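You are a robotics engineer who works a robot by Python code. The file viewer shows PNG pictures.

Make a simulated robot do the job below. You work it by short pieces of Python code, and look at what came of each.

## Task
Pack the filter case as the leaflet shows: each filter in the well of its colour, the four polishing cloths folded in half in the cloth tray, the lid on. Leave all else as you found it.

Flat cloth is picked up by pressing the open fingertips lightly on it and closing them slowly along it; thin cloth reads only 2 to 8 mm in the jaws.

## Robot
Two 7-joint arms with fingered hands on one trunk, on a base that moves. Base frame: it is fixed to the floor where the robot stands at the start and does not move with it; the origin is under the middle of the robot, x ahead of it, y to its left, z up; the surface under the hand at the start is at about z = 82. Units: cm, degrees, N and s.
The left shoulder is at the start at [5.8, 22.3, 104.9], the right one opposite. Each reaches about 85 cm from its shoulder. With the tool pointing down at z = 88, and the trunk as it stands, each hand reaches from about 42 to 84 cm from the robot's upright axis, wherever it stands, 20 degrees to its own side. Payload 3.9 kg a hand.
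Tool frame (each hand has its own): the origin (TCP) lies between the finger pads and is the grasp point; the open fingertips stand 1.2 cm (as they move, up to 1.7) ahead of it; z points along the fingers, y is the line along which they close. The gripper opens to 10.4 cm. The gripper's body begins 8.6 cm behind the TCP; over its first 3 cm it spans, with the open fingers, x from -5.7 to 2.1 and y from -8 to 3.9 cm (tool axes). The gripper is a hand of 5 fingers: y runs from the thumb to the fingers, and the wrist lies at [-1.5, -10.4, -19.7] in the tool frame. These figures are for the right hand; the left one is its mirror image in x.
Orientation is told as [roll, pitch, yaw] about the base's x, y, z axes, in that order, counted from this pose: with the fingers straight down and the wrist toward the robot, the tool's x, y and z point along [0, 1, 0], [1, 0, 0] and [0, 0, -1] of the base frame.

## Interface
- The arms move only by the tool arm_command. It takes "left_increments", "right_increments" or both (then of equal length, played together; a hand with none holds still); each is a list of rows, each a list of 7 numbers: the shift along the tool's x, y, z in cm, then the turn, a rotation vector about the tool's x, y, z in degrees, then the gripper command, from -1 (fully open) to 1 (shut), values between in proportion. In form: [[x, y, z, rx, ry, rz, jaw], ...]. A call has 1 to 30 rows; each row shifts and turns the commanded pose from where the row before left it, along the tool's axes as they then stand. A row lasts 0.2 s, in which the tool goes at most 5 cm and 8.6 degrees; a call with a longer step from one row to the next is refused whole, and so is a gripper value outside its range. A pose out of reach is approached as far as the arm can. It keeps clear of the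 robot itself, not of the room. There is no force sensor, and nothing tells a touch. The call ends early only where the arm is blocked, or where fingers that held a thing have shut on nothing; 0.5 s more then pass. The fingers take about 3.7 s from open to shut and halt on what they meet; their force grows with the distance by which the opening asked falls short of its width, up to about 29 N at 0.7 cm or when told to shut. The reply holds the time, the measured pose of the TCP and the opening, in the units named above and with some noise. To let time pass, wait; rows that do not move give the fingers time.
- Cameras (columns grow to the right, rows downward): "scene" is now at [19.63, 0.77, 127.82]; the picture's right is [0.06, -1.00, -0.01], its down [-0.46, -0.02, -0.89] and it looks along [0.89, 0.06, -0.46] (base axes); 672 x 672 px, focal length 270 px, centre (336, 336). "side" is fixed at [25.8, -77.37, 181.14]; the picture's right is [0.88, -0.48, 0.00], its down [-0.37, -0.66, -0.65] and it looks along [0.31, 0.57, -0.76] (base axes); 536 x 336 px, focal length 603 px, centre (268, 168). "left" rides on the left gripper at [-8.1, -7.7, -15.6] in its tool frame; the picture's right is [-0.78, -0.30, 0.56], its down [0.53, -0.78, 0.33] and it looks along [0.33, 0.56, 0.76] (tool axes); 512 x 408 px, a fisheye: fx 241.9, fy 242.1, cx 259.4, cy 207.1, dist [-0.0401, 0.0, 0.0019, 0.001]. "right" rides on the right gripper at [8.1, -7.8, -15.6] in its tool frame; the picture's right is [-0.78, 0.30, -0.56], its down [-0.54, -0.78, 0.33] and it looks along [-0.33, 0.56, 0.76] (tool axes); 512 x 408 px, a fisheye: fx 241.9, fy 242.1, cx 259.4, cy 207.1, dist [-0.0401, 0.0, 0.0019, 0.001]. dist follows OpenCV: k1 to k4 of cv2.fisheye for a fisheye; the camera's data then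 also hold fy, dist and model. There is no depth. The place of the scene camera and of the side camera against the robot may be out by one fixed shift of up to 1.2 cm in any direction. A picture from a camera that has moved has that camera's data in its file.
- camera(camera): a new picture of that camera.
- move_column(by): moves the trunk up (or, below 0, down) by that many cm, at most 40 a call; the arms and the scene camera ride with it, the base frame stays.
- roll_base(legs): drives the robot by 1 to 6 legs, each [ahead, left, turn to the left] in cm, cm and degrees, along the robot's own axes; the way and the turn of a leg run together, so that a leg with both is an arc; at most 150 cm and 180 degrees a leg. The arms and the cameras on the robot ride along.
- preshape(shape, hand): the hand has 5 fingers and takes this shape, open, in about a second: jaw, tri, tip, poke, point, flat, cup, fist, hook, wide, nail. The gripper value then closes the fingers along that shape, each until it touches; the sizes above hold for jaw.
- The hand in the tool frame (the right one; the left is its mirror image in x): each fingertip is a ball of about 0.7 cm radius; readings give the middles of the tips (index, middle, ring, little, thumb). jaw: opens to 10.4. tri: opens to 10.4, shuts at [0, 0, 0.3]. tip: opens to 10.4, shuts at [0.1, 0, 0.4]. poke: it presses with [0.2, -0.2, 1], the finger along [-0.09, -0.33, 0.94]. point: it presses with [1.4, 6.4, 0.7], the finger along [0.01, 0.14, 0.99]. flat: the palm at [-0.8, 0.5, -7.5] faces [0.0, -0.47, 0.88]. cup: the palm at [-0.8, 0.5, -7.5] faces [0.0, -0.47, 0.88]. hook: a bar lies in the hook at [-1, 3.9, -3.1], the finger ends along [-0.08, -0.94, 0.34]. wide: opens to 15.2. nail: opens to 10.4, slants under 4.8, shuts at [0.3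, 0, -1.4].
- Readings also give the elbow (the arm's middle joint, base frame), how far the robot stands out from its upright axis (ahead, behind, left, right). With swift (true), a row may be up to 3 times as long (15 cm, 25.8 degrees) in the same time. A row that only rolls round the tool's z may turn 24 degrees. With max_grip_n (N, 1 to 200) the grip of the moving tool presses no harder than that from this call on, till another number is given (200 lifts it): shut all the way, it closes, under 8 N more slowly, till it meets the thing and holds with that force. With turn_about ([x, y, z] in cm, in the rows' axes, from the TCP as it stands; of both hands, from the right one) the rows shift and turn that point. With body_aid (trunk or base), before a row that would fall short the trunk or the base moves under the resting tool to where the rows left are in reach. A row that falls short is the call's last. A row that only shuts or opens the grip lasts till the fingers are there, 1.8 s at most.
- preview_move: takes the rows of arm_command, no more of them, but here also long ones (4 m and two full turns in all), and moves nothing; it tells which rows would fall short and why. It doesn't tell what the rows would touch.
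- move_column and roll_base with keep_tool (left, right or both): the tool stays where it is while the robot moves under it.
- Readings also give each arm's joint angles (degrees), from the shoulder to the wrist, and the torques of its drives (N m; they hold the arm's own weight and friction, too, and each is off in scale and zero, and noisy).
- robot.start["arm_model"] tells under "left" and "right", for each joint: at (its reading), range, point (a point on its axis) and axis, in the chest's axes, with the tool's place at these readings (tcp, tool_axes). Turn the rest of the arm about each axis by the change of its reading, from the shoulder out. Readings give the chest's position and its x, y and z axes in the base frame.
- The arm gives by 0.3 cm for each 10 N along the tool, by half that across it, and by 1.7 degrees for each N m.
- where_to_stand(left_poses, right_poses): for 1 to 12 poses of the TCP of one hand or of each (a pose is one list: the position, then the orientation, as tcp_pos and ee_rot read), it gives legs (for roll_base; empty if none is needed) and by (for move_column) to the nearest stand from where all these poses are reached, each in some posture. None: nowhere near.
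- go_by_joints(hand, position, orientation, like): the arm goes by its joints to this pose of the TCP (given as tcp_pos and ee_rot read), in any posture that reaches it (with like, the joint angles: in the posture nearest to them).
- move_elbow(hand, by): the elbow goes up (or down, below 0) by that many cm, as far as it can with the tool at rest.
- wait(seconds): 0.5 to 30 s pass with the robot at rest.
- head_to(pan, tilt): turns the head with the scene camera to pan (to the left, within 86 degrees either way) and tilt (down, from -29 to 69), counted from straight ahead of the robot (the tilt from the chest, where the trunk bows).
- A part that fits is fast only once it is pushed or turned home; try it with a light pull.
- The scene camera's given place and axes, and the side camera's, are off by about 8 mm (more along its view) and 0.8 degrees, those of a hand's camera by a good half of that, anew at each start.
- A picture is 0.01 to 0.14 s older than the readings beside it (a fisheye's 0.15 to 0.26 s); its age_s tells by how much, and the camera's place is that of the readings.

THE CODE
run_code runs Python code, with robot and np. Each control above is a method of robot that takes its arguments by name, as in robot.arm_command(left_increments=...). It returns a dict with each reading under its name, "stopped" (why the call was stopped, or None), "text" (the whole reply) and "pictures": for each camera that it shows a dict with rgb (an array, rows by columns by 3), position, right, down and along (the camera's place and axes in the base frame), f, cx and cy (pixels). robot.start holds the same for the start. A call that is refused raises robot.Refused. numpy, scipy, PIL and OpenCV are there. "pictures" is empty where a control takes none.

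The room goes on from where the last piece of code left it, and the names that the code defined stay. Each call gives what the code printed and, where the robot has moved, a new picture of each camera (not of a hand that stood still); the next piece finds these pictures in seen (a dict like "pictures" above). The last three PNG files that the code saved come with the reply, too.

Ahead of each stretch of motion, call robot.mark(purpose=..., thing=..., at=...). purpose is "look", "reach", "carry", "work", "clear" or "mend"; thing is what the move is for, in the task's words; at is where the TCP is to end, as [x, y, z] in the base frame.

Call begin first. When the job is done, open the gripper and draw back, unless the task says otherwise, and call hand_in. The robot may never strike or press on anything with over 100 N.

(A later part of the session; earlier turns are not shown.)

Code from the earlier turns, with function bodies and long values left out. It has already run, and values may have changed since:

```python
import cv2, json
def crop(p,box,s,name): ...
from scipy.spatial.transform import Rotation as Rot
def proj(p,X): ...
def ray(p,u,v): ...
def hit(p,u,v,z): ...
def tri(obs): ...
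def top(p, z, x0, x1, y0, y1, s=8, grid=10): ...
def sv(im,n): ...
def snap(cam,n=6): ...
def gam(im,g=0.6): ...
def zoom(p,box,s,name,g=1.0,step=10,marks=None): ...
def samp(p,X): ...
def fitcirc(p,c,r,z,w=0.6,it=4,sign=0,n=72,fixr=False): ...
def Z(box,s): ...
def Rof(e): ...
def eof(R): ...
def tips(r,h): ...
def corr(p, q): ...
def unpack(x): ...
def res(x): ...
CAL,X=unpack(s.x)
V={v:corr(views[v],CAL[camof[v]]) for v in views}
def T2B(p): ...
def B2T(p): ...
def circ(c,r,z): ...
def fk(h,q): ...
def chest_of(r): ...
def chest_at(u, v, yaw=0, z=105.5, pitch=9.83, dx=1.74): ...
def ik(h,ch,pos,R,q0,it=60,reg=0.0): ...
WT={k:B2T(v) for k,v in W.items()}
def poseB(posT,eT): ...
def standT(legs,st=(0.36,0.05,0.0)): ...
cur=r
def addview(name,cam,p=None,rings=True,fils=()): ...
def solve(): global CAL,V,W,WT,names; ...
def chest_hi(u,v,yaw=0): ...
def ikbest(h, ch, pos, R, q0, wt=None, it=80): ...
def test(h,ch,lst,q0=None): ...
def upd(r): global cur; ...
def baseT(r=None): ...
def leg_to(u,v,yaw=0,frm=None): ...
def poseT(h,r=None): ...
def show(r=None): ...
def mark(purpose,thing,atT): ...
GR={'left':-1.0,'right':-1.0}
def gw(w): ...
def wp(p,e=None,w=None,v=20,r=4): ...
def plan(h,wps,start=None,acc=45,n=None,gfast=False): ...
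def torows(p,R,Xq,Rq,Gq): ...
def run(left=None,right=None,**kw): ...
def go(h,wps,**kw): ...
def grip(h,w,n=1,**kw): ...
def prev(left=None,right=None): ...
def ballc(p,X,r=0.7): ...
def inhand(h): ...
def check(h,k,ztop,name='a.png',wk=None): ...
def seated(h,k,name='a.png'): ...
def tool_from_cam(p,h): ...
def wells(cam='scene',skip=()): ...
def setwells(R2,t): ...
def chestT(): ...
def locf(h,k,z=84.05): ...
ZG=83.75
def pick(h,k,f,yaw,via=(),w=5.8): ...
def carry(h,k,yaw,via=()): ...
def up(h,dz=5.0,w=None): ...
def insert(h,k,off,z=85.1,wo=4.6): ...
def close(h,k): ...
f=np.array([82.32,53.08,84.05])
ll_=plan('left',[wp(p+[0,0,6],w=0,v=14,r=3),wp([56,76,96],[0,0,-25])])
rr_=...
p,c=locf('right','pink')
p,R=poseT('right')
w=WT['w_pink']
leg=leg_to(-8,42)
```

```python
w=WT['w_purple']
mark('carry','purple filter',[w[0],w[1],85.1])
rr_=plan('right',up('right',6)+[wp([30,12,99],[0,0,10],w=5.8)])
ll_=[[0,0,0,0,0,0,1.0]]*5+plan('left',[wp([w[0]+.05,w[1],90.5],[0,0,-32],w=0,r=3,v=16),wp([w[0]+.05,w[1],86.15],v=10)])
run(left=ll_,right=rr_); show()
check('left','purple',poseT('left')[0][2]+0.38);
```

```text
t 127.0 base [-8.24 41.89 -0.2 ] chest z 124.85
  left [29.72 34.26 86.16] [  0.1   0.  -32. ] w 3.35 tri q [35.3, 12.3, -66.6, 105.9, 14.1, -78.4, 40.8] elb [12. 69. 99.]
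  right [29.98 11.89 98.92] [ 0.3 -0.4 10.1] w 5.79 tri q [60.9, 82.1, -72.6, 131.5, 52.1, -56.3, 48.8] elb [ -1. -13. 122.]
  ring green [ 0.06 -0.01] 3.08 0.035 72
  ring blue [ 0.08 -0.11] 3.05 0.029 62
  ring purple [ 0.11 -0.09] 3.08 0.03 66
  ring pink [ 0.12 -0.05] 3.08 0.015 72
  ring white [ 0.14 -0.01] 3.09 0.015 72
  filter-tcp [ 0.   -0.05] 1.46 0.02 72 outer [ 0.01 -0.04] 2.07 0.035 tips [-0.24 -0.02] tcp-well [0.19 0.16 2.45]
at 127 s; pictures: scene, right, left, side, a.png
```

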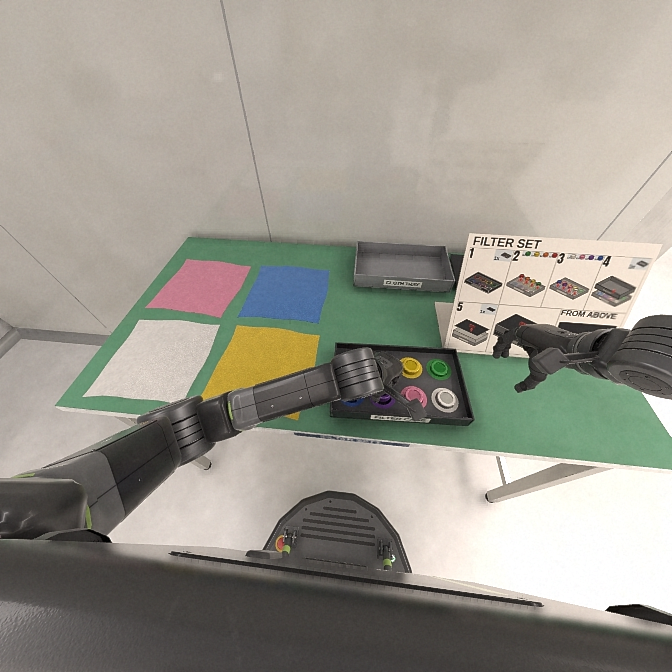

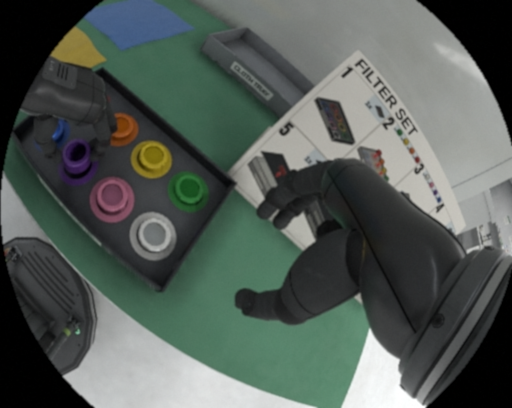

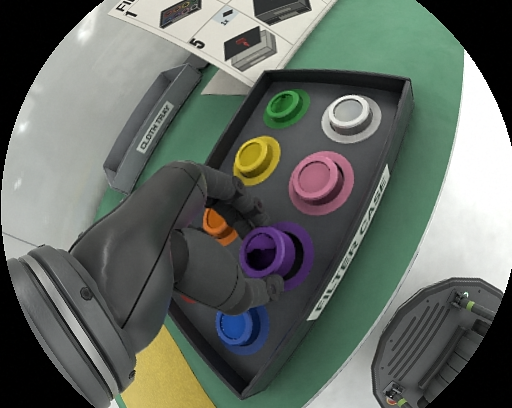

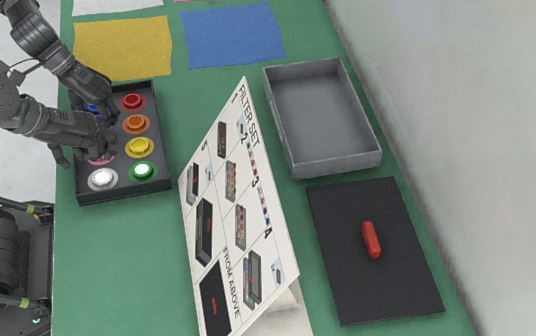

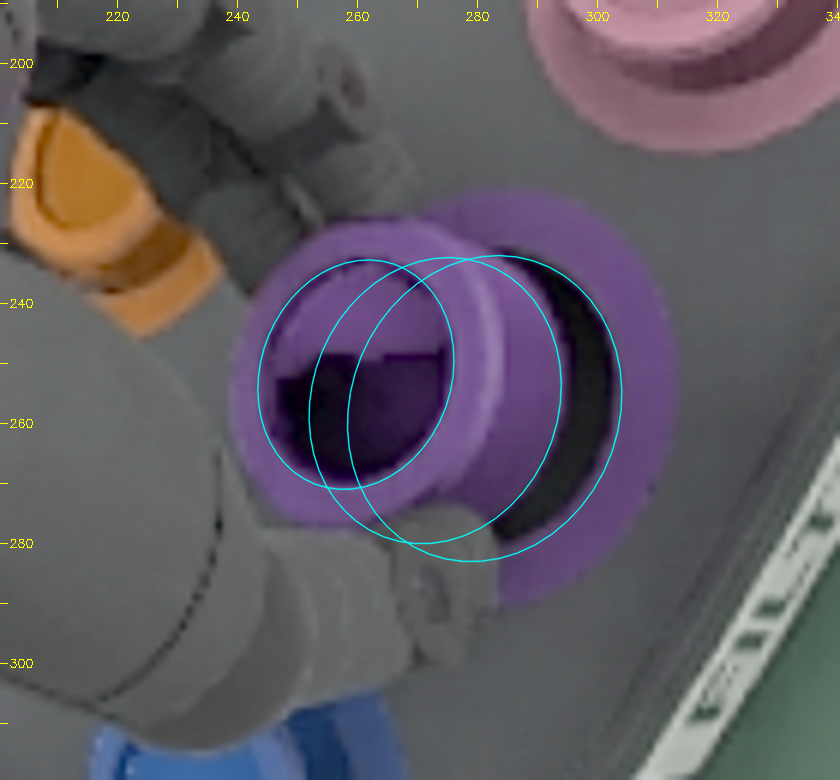

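```python
insert('left','purple',[0.1,-0.05],z=85.1,wo=4.45)
wells('side');
pC=corr(snap('scene',8),CAL['scene']); pS_=corr(snap('side',8),CAL['side']); pH_=corr(snap('left',8),CAL['left'])
def rect(c,yaw,a,b,z):
    R2=Rot.from_euler('z',yaw,degrees=True).as_matrix()
    return np.array([R2@[sa*a,sb*b,0]+[c[0],c[1],z] for sa,sb in [(-1,1),(1,1),(1,-1),(-1,-1),(-1,1)]])
def dense(Q,n=12): return np.vstack([np.linspace(Q[i],Q[i+1],n) for i in range(len(Q)-1)])
def pl(p,Q): return proj(p,T2B(dense(Q)))
def topT(p,z,u0,u1,v0,v1,s=20,g=0.7,grid=2,lab=True):
    us=u1-(np.arange(int((u1-u0)*s))+.5)/s; vs=v1-(np.arange(int((v1-v0)*s))+.5)/s
    UU,VV=np.meshgrid(us,vs,indexing='ij')
    uv=proj(p,T2B(np.stack([UU,VV,np.full_like(UU,z)],-1))).astype(np.float32)
    im=gam(cv2.remap(p['rgb'],uv[...,0],uv[...,1],cv2.INTER_CUBIC),g)
    if grid:
        for x in np.arange(np.ceil(u0/grid)*grid,u1,grid):
            r=int((u1-x)*s); im[r:r+1,::8]=(255,255,0); cv2.putText(im,'%g'%x,(2,r-2),0,.4,(255,255,0),1)
        for y in np.arange(np.ceil(v0/grid)*grid,v1,grid):
            c=int((v1-y)*s); im[::8,c:c+1]=(255,255,0); cv2.putText(im,'%g'%y,(c+2,12),0,.4,(255,255,0),1)
    return im
print([ (n,WT[n].round(2)) for n in ['trFL','trBL','trFR','trBR','cBL','cFL','cBR','lidFL','lfTL','lfBL']])
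sv(np.vstack([topT(pS_,87.4,66,91,8,47,s=24),topT(pC,87.4,66,91,8,47,s=24)]),'b.png')
zoom(pC,(345,230,470,300),9,'c.png',0.7);
```

```text
in [ 0.07 -0.09  1.41]
 open [ 0.09 -0.06  1.36] 4.33
  seated? purple [ 0.07 -0.17] 1.42 0.03 72
side n 3 case yaw 2.12 centre [33.84 30.58] res 0.01
[('trFL', array([69.13, 43.36, 87.41])), ('trBL', array([87.86, 43.26, 87.4 ])), ('trFR', array([69.01, 12.02, 87.42])), ('trBR', array([88.13, 12.24, 87.4 ])), ('cBL', array([42.78, 46.42, 85.66])), ('cFL', array([23.73, 46.39, 85.66])), ('cBR', array([42.67, 15.1 , 85.66])), ('lidFL', array([71.09,  9.24, 83.01])), ('lfTL', array([ 60.38,  17.19, 108.51])), ('lfBL', array([45.35, 17.21, 82.57]))]
at 129 s; pictures: scene, left, side, a.png, b.png, c.png
```

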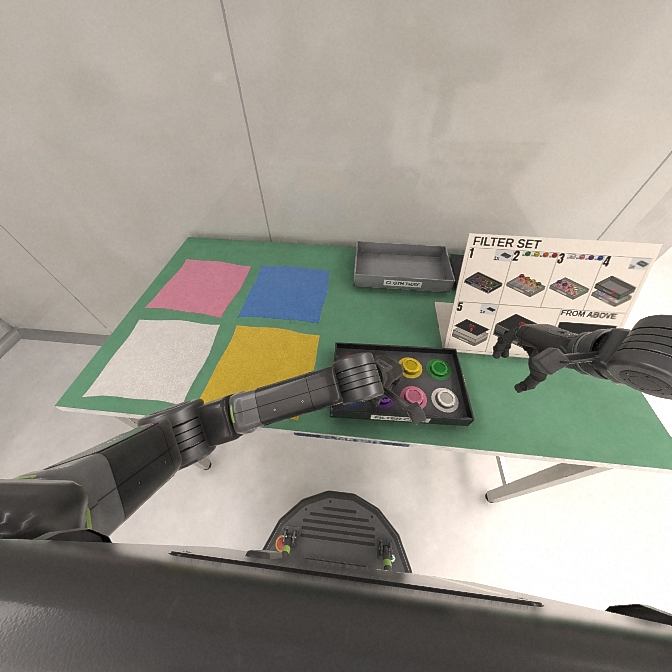

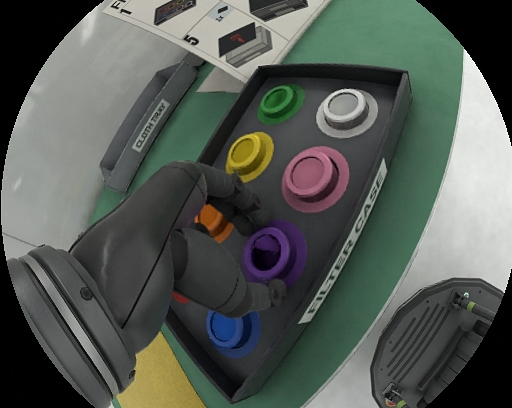

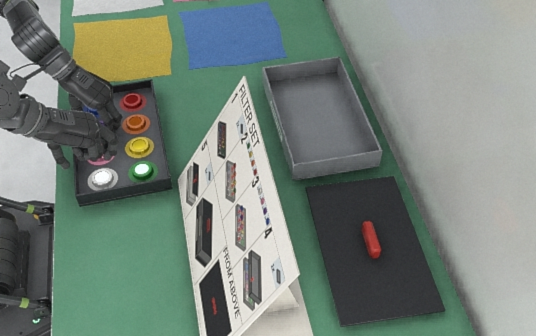

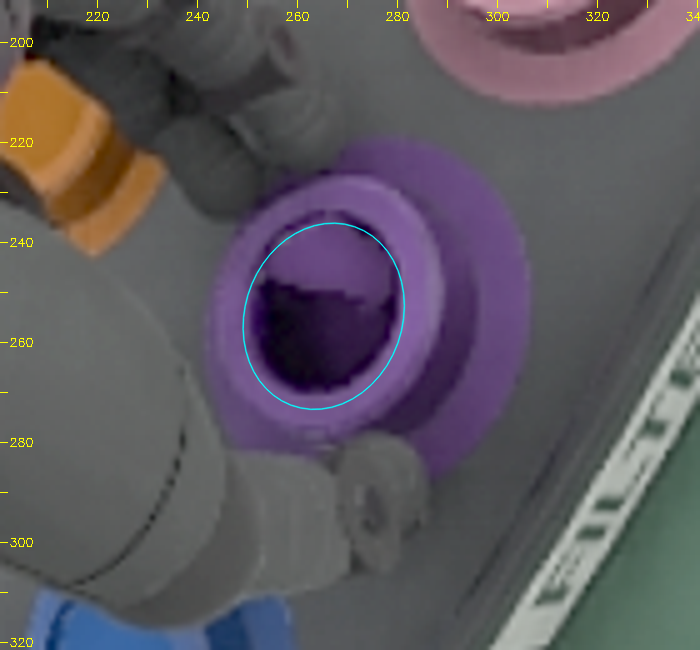

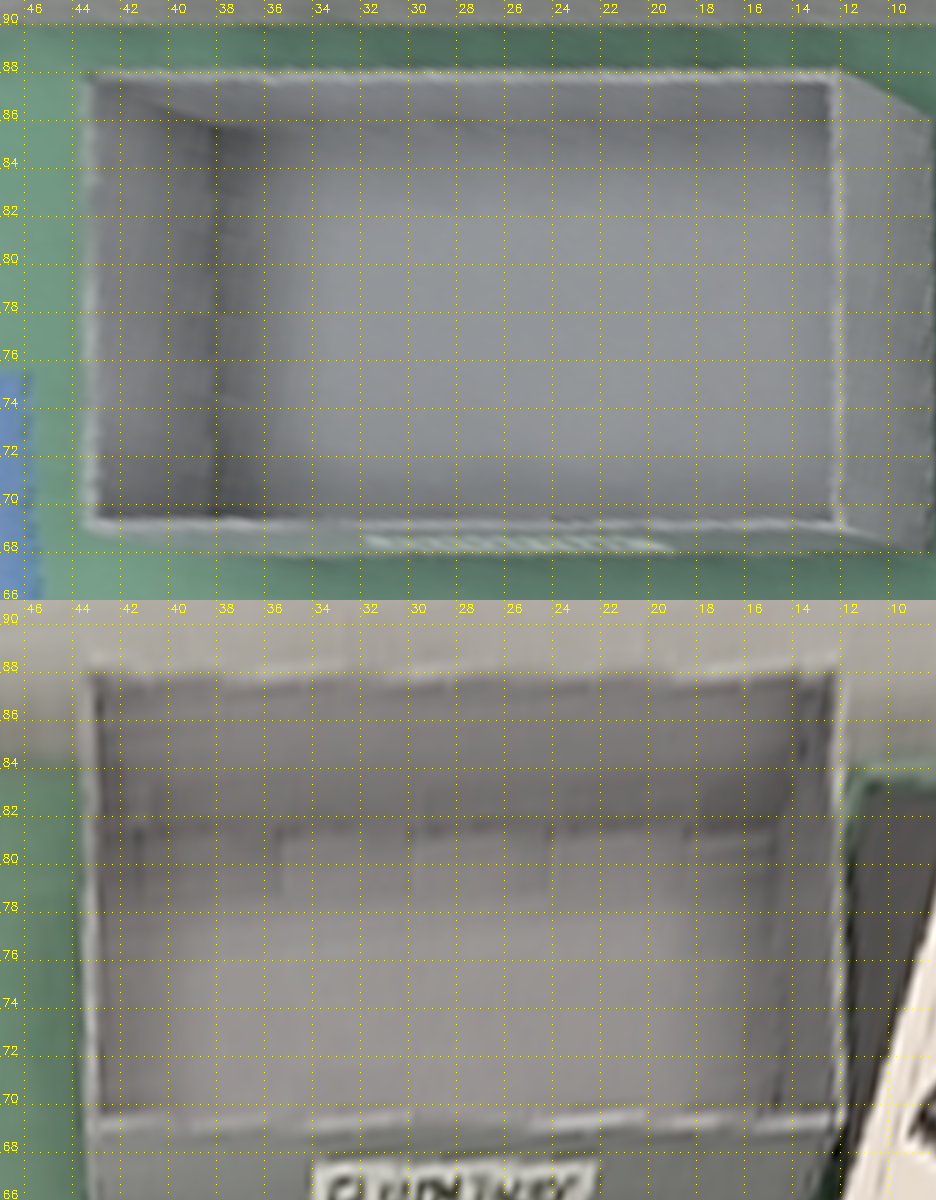

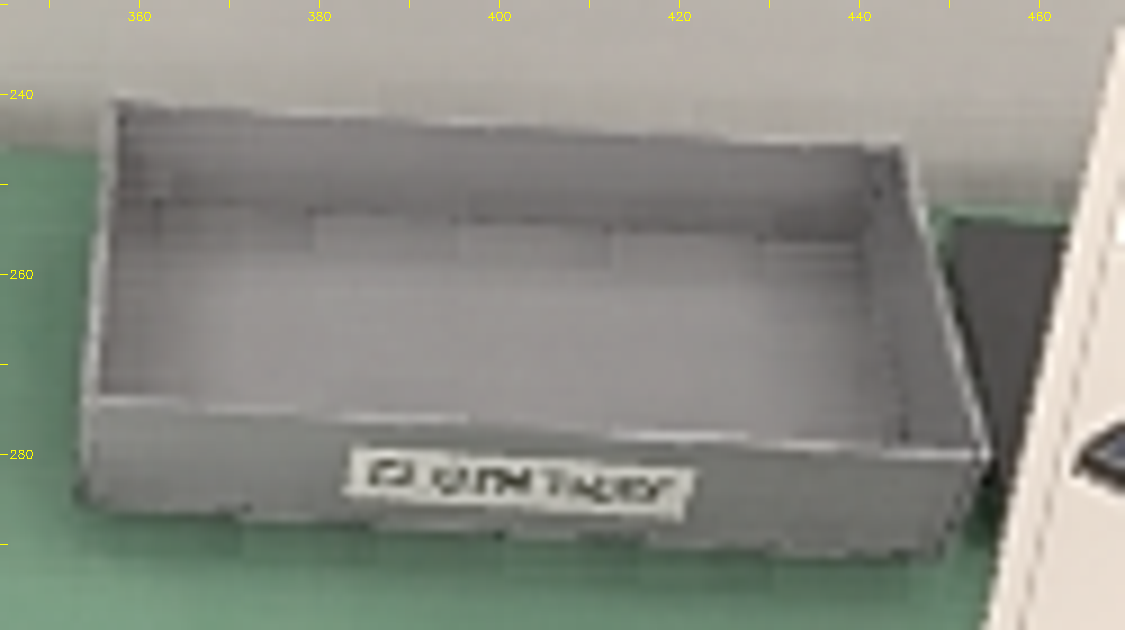

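```python
TC=np.array([78.5,27.72]); A_,B_=9.5,15.67
p=V['HL4']
im1=zoom(p,(190,60,290,160),7,None,0.6,marks=[pl(p,rect(TC,0,A_,B_,z)) for z in (87.4,82.0)])
im2=zoom(p,(320,0,420,100),7,None,0.6,marks=[pl(p,rect(TC,0,A_,B_,z)) for z in (87.4,82.0)]+[pl(p,rect([80.55,-6.4],0,A_,B_,83.0))])
sv(np.hstack([im1,im2]),'a.png')
p=pH_; CC=np.array([33.84,30.59]); CY=2.07
zoom(p,(200,40,430,408),3.2,'b.png',0.5,marks=[pl(p,rect(CC,CY,A_,B_,z)) for z in (85.66,82.0)])
qL=np.array(cur['left_joint angles']); qR=np.array(cur['right_joint angles'])
def Rtilt(yaw,ax,ang): return Rot.from_euler(ax,ang,degrees=True).as_matrix()@Rof([0,0,yaw])
RLt=Rtilt(-90,'y',-15); print(eof(RLt))
for st,dx in [((16,48),np.zeros(3)),((16,48),np.array([0,8,8])),((-8,52),np.array([-44.6,2.9,3.3])),((-14,52),np.array([-44.6,2.9,3.3]))]:
    ch=chest_hi(*st); print(st)
    test('left',ch,[('L',np.array([76,43.2,84.9])+dx,list(eof(RLt).round(0)))])
    test('right',ch,[('R',np.array([69.2,30,84.9])+dx,[0,0,0])])
```

```text
[ 15.   0. -90.]
(16, 48)
l L [76. 43. 85.] [np.float64(15.0), np.float64(0.0), np.float64(-90.0)] err 0.01 [ 69.   0. -85.  33. 106. -46. -78.] mg 23.0 elb [ 47.  68. 113.] wr [ 72.  54. 104.]
r R [69. 30. 85.] [0, 0, 0] err 0.00 [ 56.  40. -78.  92.  31. -60.  63.] mg 52.0 elb [ 39.   6. 110.] wr [ 59.  29. 105.]
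(16, 48)
l L [76. 51. 93.] [np.float64(15.0), np.float64(0.0), np.float64(-90.0)] err 0.00 [ 72.  17. -77.  56.  98. -54. -68.] mg 40.0 elb [ 47.  78. 115.] wr [ 72.  62. 112.]
r R [69. 38. 93.] [0, 0, 0] err 0.00 [ 73.  32. -89.  96.  39. -70.  73.] mg 45.0 elb [ 44.  10. 116.] wr [ 59.  37. 113.]
(-8, 52)
l L [31. 46. 88.] [np.float64(15.0), np.float64(0.0), np.float64(-90.0)] err 0.00 [ 50.  22. -73. 102.  53. -57. -23.] mg 42.0 elb [ 17.  85. 105.] wr [ 28.  57. 108.]
r R [25. 33. 88.] [0, 0, 0] err 0.00 [  63.   59. -103.  136.   15.  -75.   93.] mg 8.0 elb [  9.   3. 116.] wr [ 14.  31. 108.]
(-14, 52)
l L [31. 46. 88.] [np.float64(15.0), np.float64(0.0), np.float64(-90.0)] err 0.00 [ 62.  20. -82.  89.  66. -48. -29.] mg 43.0 elb [ 14.  84. 110.] wr [ 28.  57. 108.]
r R [25. 33. 88.] [0, 0, 0] err 0.00 [ 62.  56. -94. 126.  23. -71.  85.] mg 18.0 elb [  4.   4. 115.] wr [ 14.  31. 108.]
at 129 s; pictures: a.png, b.png
```

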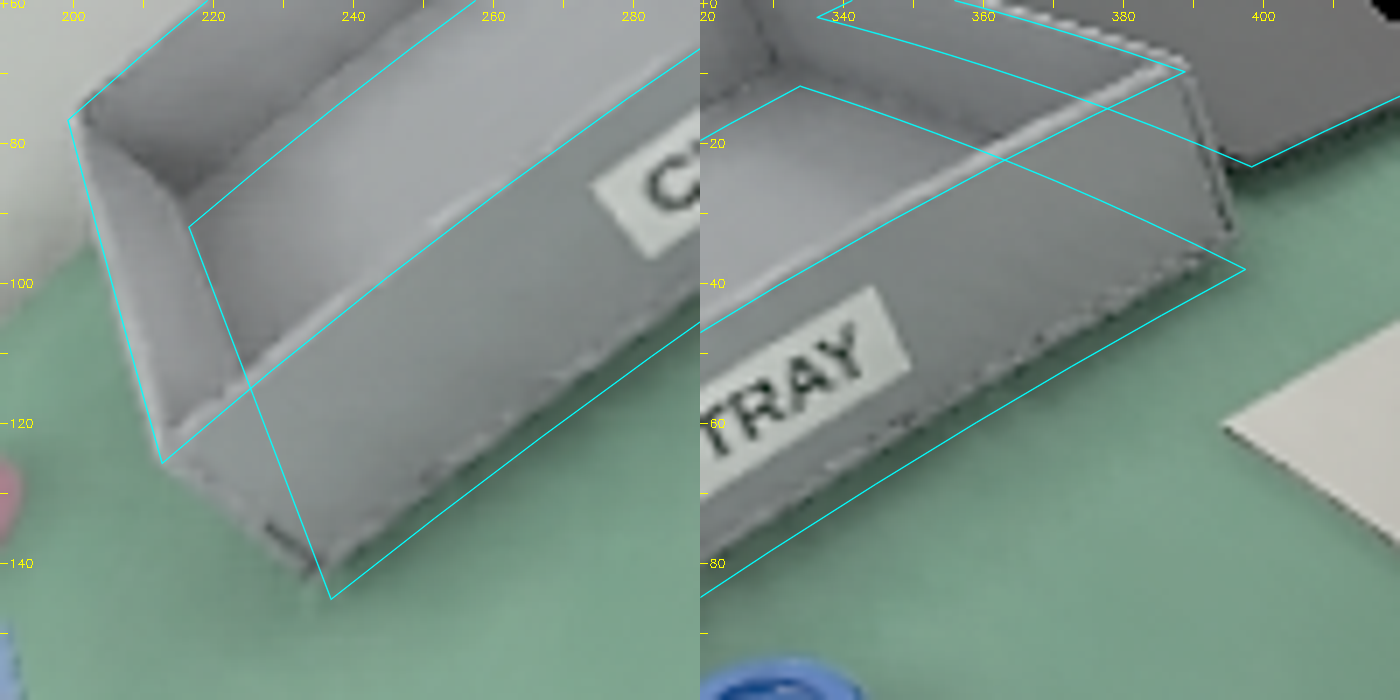

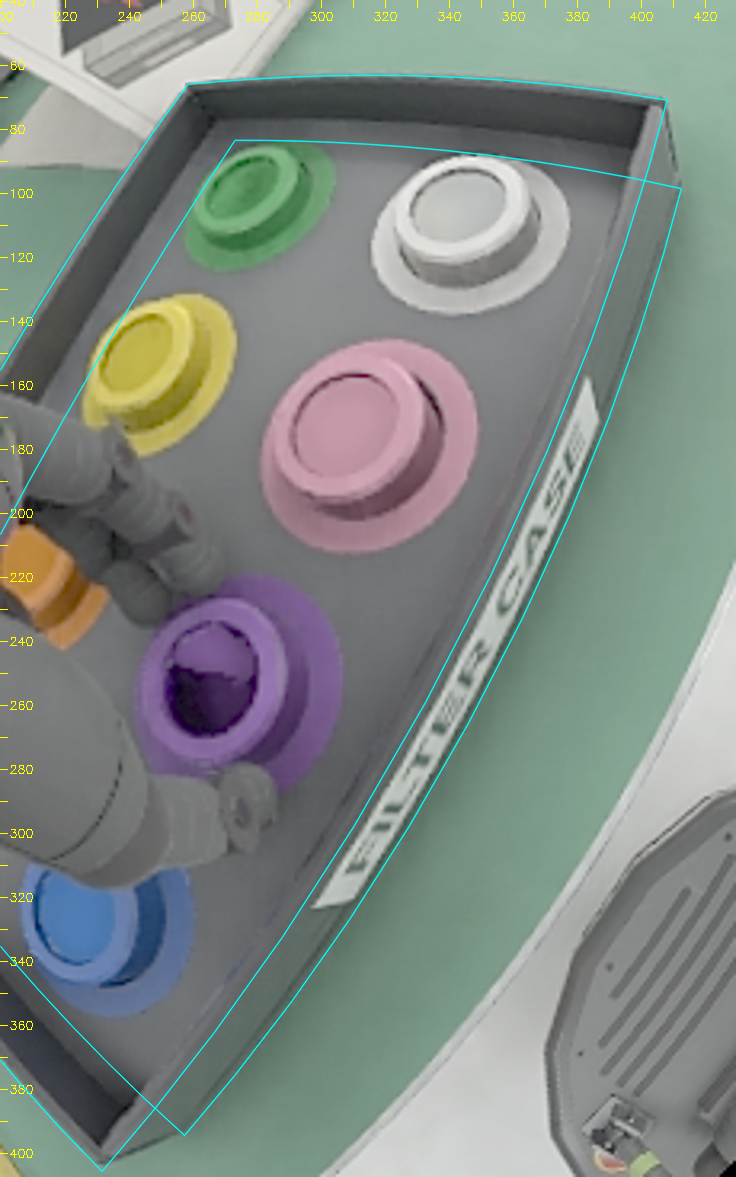

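```python
RLt=Rtilt(-90,'y',-12)
gL=np.array([74.5,43.2,84.5]); gR=np.array([69.2,29.5,84.6])
mark('reach','cloth tray',gR)
ll_=plan('left',up('left',6)+[wp([36,46,98],RLt)])
rr_=[[0,0,0,0,0,0,GR['right']]]*4+plan('right',[wp([32,22,99],[0,0,0],v=10)],n=len(ll_)-4)
prev(left=ll_,right=rr_)
run(left=ll_,right=rr_)
upd(robot.preshape(shape='jaw',hand='left')); upd(robot.preshape(shape='jaw',hand='right')); GR.update(left=-1.0,right=-1.0)
show()
pFil=corr(snap('scene',8),CAL['scene'])
leg=leg_to(17,50); print(leg)
upd(robot.roll_base(legs=[leg])); show()
zoom(pFil,(320,330,490,440),7,'a.png',0.7);
```

```text
every row is in reach
left fingertips at the last pose, as now bent (base frame): [[46.4, 30.7, 97.4], [48.0, 30.1, 97.8], [49.4, 33.6, 104.1], [50.4, 33.4, 104.9], [48.9, 36.1, 97.7]]
right fingertips at the last pose, as now bent (base frame): [[40.6, 11.4, 98.4], [40.2, 9.7, 98.5], [35.7, 9.4, 104.5], [35.1, 8.4, 105.2], [33.5, 12.7, 98.7]]
t 135.0 base [-8.24 41.89 -0.2 ] chest z 124.75
  left [36.03 45.97 97.91] [ 12.    0.2 -89.8] w 9.83 jaw q [55.8, 33.7, -58.0, 105.1, 74.3, -69.4, -34.4] elb [ 17.  81. 110.]
  right [31.97 22.05 98.92] [0.  0.1 0.4] w 9.8 jaw q [64.9, 58.4, -74.7, 132.4, 40.9, -82.1, 72.5] elb [ 10.  -7. 117.]
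[25.23, 8.16, 0.2]
t 137.0 base [17.05 49.67  0.4 ] chest z 124.77
  left [61.34 54.24 97.86] [ 11.8   0.1 -89.7] w 9.83 jaw q [55.8, 34.0, -57.9, 106.1, 74.1, -69.5, -33.8] elb [ 42.  89. 110.]
  right [57.37 30.3  98.87] [-0.2  0.3  0.5] w 9.89 jaw q [64.8, 58.7, -74.6, 133.2, 40.7, -82.4, 72.8] elb [ 35.   0. 117.]
at 137 s; pictures: scene, right, left, side, a.png
```

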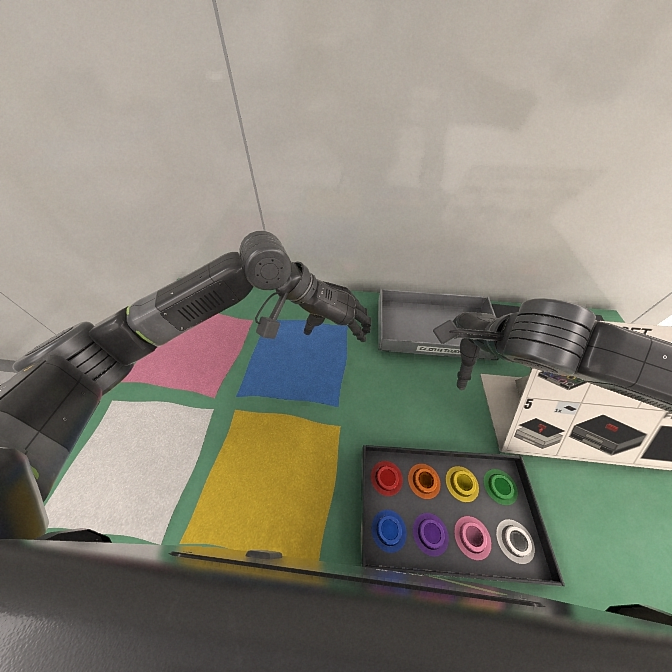

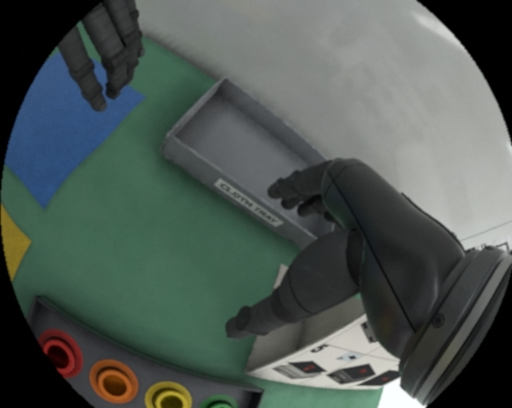

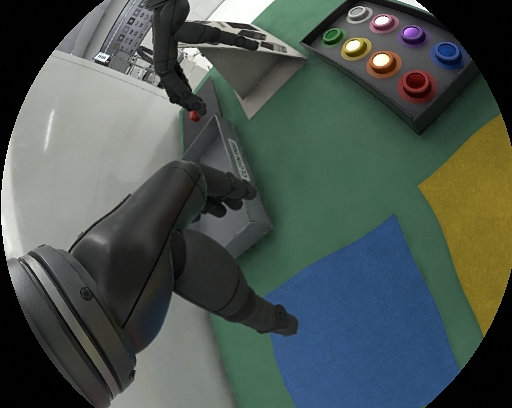

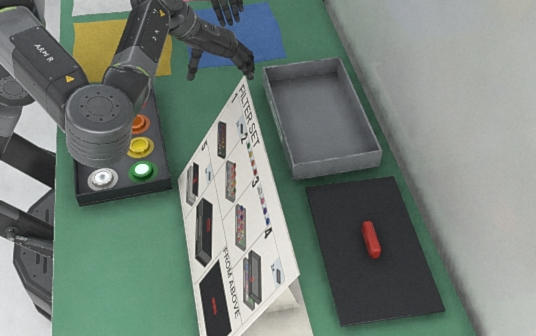

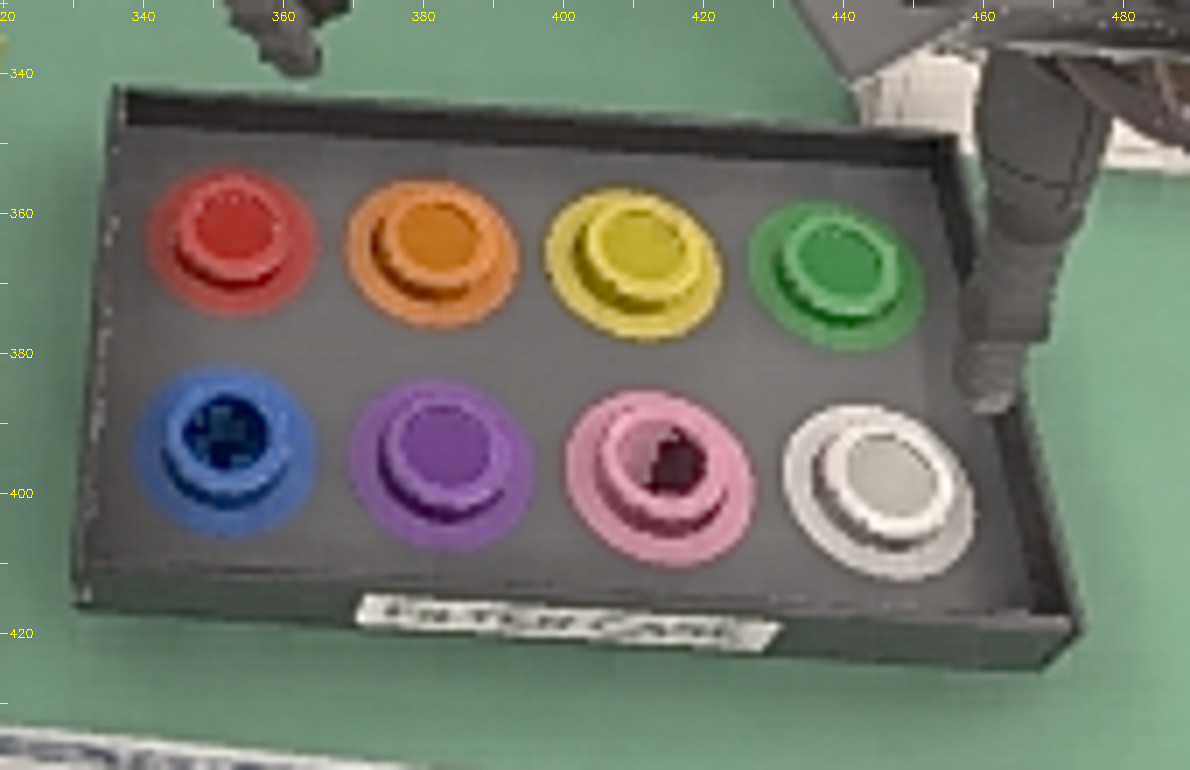

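```python
def both(wl,wr):
    a=plan('left',wl); b=plan('right',wr); n=max(len(a),len(b))
    return plan('left',wl,n=n),plan('right',wr,n=n)
ll_,rr_=both([wp(gL+[0,0,8.5],RLt,w=3.2,v=12,r=2),wp(gL+[0,0,5.3],v=8)],[wp(gR+[0,0,8.5],[0,0,0],w=3.2,v=12,r=2),wp(gR+[0,0,5.2],v=8)])
print(len(ll_)); prev(left=ll_,right=rr_)
run(left=ll_,right=rr_); show(); print(cur['left_fingertips'],cur['right_fingertips'])
ims=[]
for h in ['left','right']:
    p=corr(snap(h,4),CAL[h]); t=tips(cur,h)
    ims.append(zoom(p,(60,40,460,400),2,None,0.6,marks=[pl(p,rect(TC,0,A_,B_,87.4))]+[ballc(p,t[i]) for i in (0,4)]))
sv(np.hstack(ims),'a.png')
```

```text
11
every row is in reach
left fingertips at the last pose, as now bent (base frame): [[81.5, 13.6, 89.5], [83.1, 13.2, 89.8], [84.6, 12.6, 90.5], [85.7, 12.6, 92.7], [85.5, 24.8, 89.9]]
right fingertips at the last pose, as now bent (base frame): [[80.3, 6.5, 89.6], [79.9, 4.8, 89.5], [79.4, 3.3, 89.8], [78.7, 1.8, 91.8], [68.8, 9.4, 89.8]]
t 140.4 base [17.06 49.65  0.4 ] chest z 124.71
  left [74.36 43.09 89.95] [ 12.    0.2 -89.7] w 3.14 jaw q [61.8, 3.3, -60.5, 52.2, 74.4, -60.3, -58.9] elb [ 47.  72. 110.]
  right [69.   29.28 89.9 ] [ 0.1 -0.2 -0. ] w 3.17 jaw q [60.6, 47.0, -77.7, 101.9, 35.7, -64.4, 62.9] elb [ 39.   5. 113.]
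[[-0.61, 2.31, 0.35], [1.1, 2.3, 0.42], [2.77, 2.44, -0.08], [4.34, 2.55, -1.24], [0.04, -2.42, 0.29]] [[0.53, 2.36, 0.4], [-1.07, 2.33, 0.37], [-2.66, 2.27, 0.07], [-4.28, 2.71, -1.2], [0.03, -2.42, 0.32]]
at 140 s; pictures: scene, right, left, side, a.png
```

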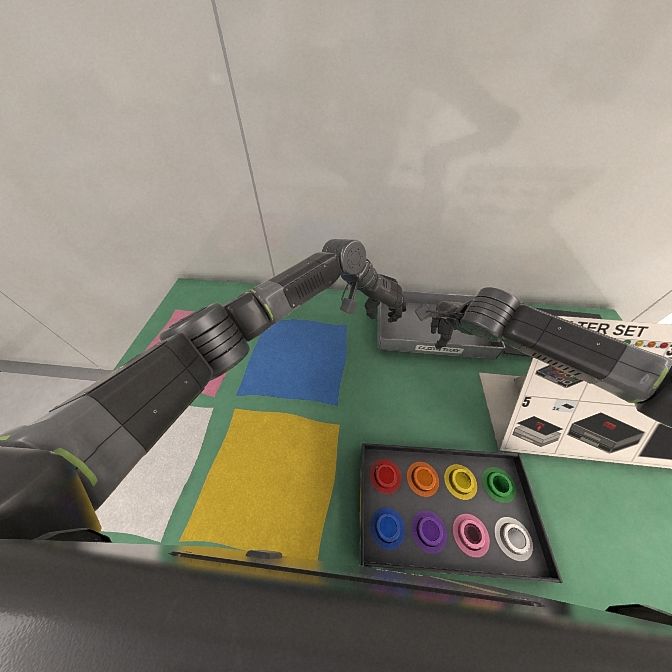

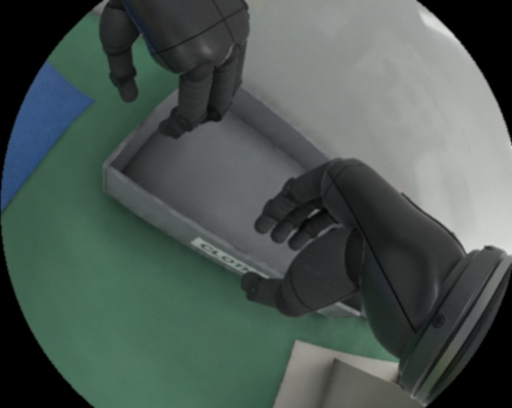

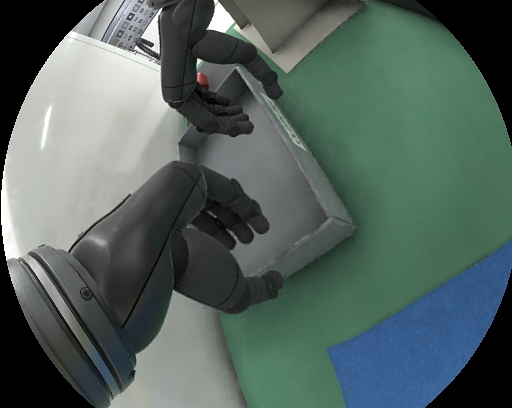

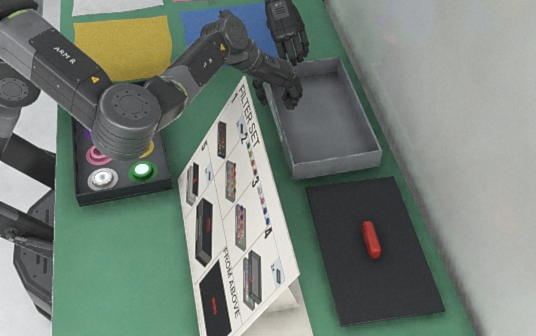

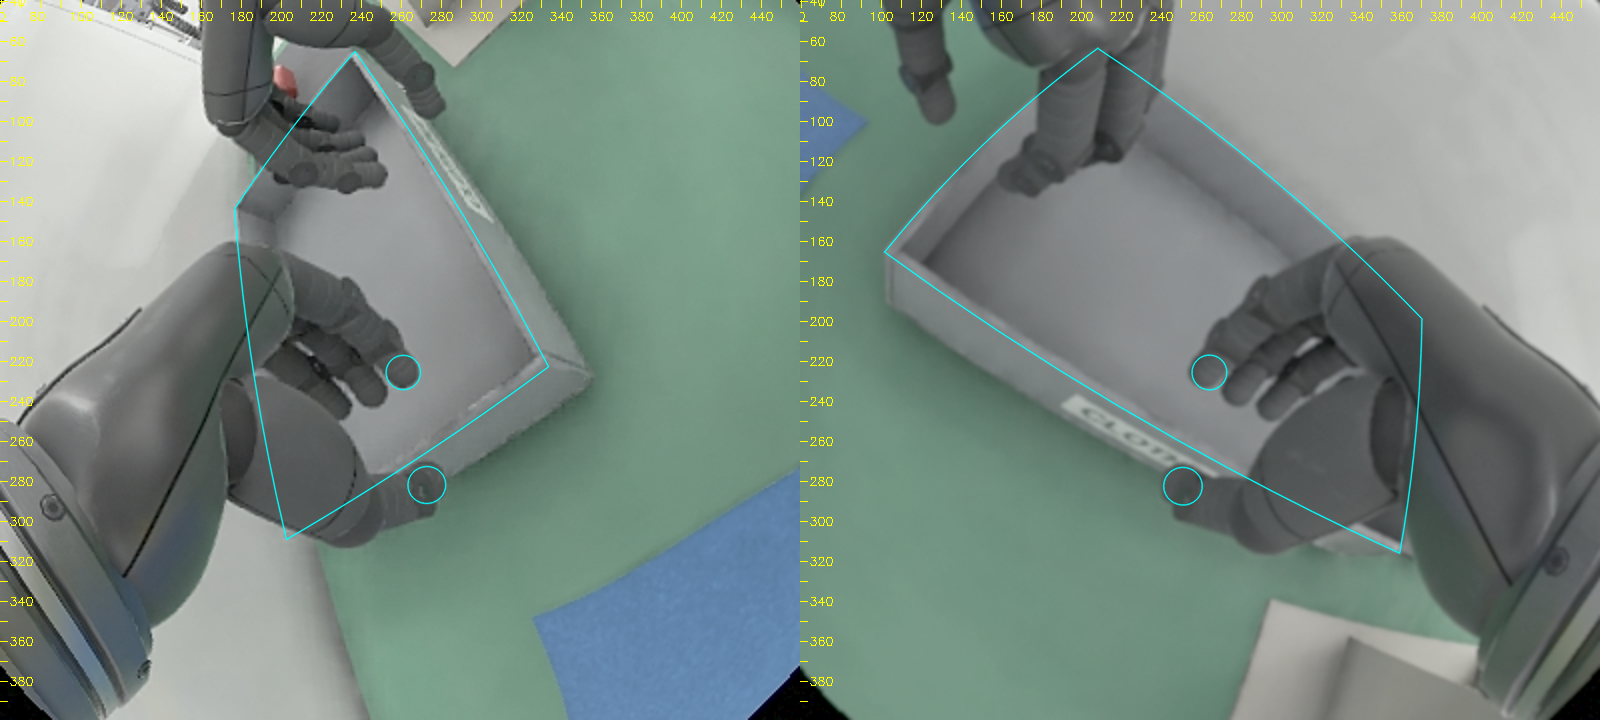

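```python
ll_,rr_=both([wp(gL+[0,0,.1],RLt,v=8)],[wp(gR+[0,0,.1],[0,0,0],v=8)])
prev(left=ll_,right=rr_)
run(left=ll_,right=rr_); show()
tq0={h:np.array(cur[h+'_joint torques']) for h in GR}
run(left=[[0,0,0,0,0,0,1.0]],right=[[0,0,0,0,0,0,1.0]],max_grip_n=20); show(); print(cur['left_fingertips'],cur['right_fingertips'])
ims=[]
for h in ['left','right']:
    p=corr(snap(h,4),CAL[h]); t=tips(cur,h)
    ims.append(zoom(p,(60,20,460,400),2,None,0.6,marks=[pl(p,rect(TC,0,A_,B_,87.4))]+[ballc(p,t[i]) for i in (0,4)]))
sv(np.hstack(ims),'a.png')
```

```text
every row is in reach
left fingertips at the last pose, as now bent (base frame): [[82.7, 17.1, 84.1], [84.3, 16.6, 84.5], [85.8, 16.1, 85.2], [86.9, 15.5, 86.7], [84.7, 21.4, 84.3]]
right fingertips at the last pose, as now bent (base frame): [[77.2, 7.7, 84.3], [76.7, 6.0, 84.3], [76.2, 4.5, 84.7], [76.1, 2.9, 85.9], [72.6, 8.5, 84.4]]
t 141.8 base [17.06 49.65  0.4 ] chest z 124.71
  left [74.44 43.17 84.65] [ 12.   -0.2 -90.2] w 3.14 jaw q [58.5, 0.2, -59.4, 43.3, 75.6, -56.1, -67.9] elb [ 47.  70. 108.]
  right [69.21 29.55 84.66] [ 0.1  0.  -0. ] w 3.17 jaw q [55.6, 44.1, -78.7, 96.0, 30.6, -59.2, 64.1] elb [ 39.   6. 111.]
t 143.9 base [17.06 49.65  0.4 ] chest z 124.71
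  left [74.41 43.12 84.65] [ 12.   -0.1 -90.6] w 0.02 jaw q [58.6, 0.0, -59.5, 43.0, 75.6, -56.3, -68.3] elb [ 47.  70. 108.]
  right [69.24 29.58 84.7 ] [0.1 0.  0.2] w 0.12 jaw q [55.7, 44.1, -78.7, 95.9, 30.8, -59.0, 63.8] elb [ 39.   6. 111.]
[[-0.16, 0.58, 0.39], [1.11, 0.66, 0.39], [2.74, 0.61, 0.07], [4.35, 0.58, -1.15], [0.01, -0.8, 0.2]] [[0.67, 0.51, 0.29], [-1.16, 0.57, 0.37], [-2.75, 0.57, 0.01], [-4.29, 0.52, -1.23], [0.1, -0.9, 0.15]]
at 144 s; pictures: scene, right, left, side, a.png
```

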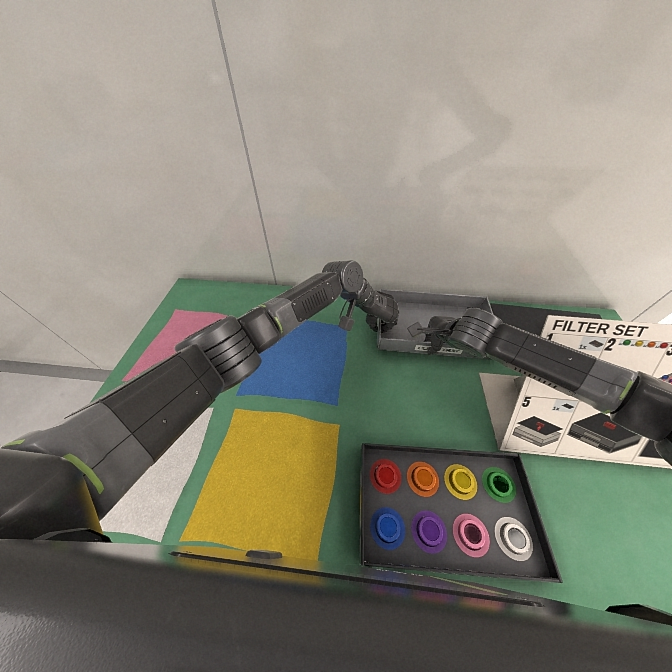

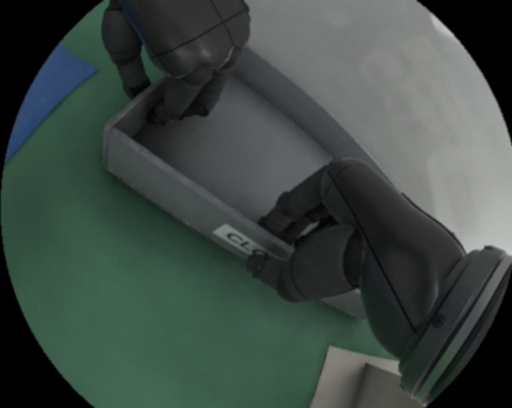

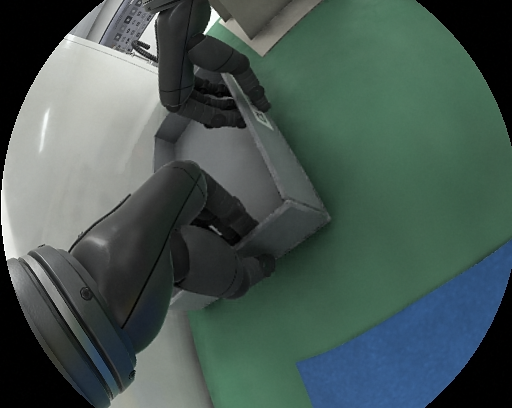

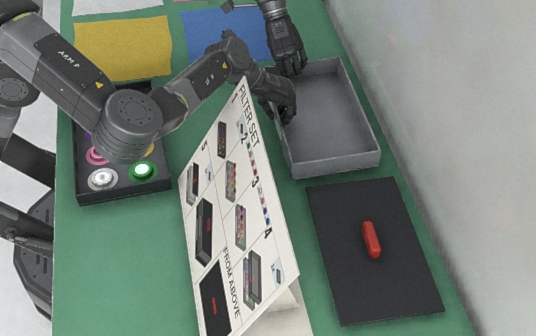

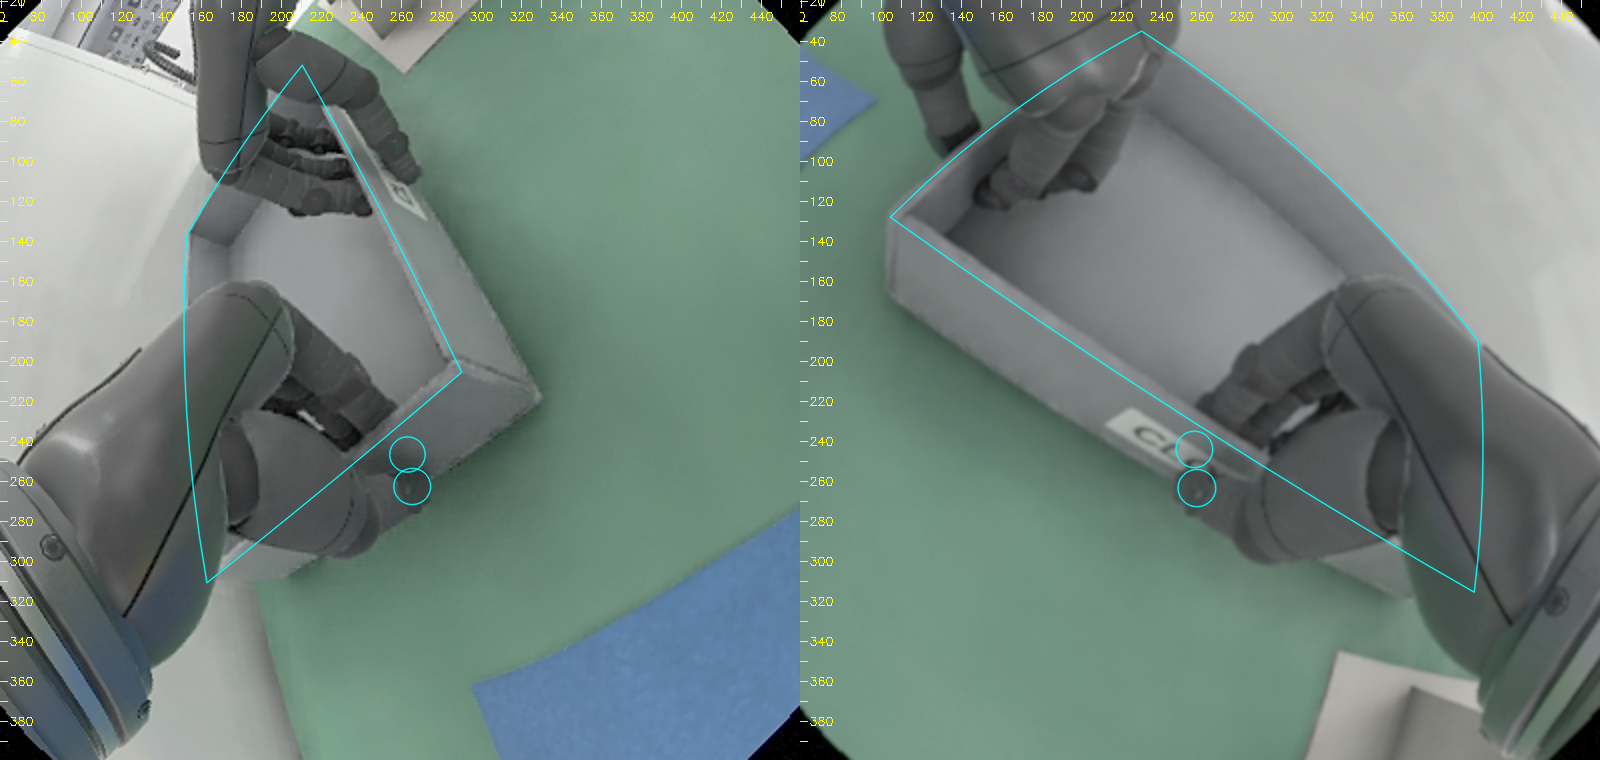

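```python
def rigid(c0,wps,hands=('left','right'),**kw):
    # wps: waypoints of the object's reference point, with the rotation relative to now
    I=np.eye(3); g=GR['left']
    rows=plan('left',wps,start=(np.array(c0,float),I))
    p,R=np.array(c0,float),I; Ps=[];Rs=[]
    for r_ in rows:
        p=p+R@np.array(r_[:3]); R=R@Rot.from_rotvec(r_[3:6],degrees=True).as_matrix(); Ps.append(p);Rs.append(R)
    out={}
    for h in hands:
        p0_,R0_=poseT(h); out[h]=torows(p0_,R0_,[P_+R_@(p0_-c0) for P_,R_ in zip(Ps,Rs)],[R_@R0_ for R_ in Rs],[GR[h]]*len(Ps))
    return out
def RZ(a,ax='z'): return Rot.from_euler(ax,a,degrees=True).as_matrix()
tray0=dict(c=np.array([78.5,27.72,87.4]),L=poseT('left'),R=poseT('right'))
c0=tray0['c']
mark('carry','cloth tray',gR+[-44.6,2.9,3.1])
m=rigid(c0,[wp(c0+[0,0,2.5],np.eye(3),v=6,r=1),wp(c0+[-1,9,7],v=13,r=4),wp(c0+[-15,9,7],RZ(2.07),v=13)])
prev(**m); run(**m); show(); print(cur['left_fingertips'],cur['right_fingertips'])
def trayguess():
    p,R=poseT('right'); p0_,R0_=tray0['R']; dR=R@R0_.T; return p+dR@(tray0['c']-p0_),dR
def box3(c,R,dz=0,a=A_,b=B_): return np.array([c+R@[sa*a,sb*b,dz] for sa,sb in [(-1,1),(1,1),(1,-1),(-1,-1),(-1,1)]])
c,dR=trayguess(); print(c.round(2),Rot.from_matrix(dR).as_euler('xyz',degrees=True).round(2))
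pS_=corr(snap('side',4),CAL['side']); pC=corr(snap('scene',4),CAL['scene'])
zoom(pS_,(150,0,350,150),6,'a.png',0.7,marks=[pl(pS_,box3(c,dR)),pl(pS_,box3(c,dR,-4.8))])
uv=proj(pC,T2B(c)).astype(int)
zoom(pC,(uv[0]-100,uv[1]-70,uv[0]+100,uv[1]+70),6,'b.png',0.7,marks=[pl(pC,box3(c,dR)),pl(pC,box3(c,dR,-4.8))]);
```

```text
every row is in reach
left fingertips at the last pose, as now bent (base frame): [[71.3, 31.6, 91.1], [72.5, 31.3, 91.4], [73.9, 30.9, 92.0], [75.2, 30.5, 93.6], [71.8, 32.9, 91.3]]
right fingertips at the last pose, as now bent (base frame): [[63.7, 21.1, 91.4], [63.4, 19.3, 91.3], [63.0, 17.8, 91.7], [62.4, 16.3, 92.9], [62.2, 20.9, 91.5]]
t 148.1 base [17.06 49.65  0.4 ] chest z 124.66
  left [58.82 51.87 91.56] [ 12.2  -0.2 -88.4] w 0.0 jaw q [48.5, 32.1, -61.7, 106.3, 64.8, -63.2, -31.5] elb [ 40.  88. 106.]
  right [54.18 38.28 91.72] [0.  0.2 2.2] w 0.08 jaw q [55.8, 43.1, -82.0, 130.5, 24.1, -88.4, 81.6] elb [ 39.   6. 111.]
[[-0.15, 0.48, 0.29], [1.11, 0.66, 0.39], [2.89, 0.6, 0.07], [4.39, 0.72, -1.2], [0.11, -0.87, 0.3]] [[0.67, 0.51, 0.29], [-1.16, 0.57, 0.37], [-2.71, 0.57, 0.1], [-4.24, 0.72, -1.17], [0.1, -0.9, 0.15]]
[63.51 36.76 94.39] [-0.1  0.2  2. ]
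at 148 s; pictures: scene, right, left, side, a.png, b.png
```

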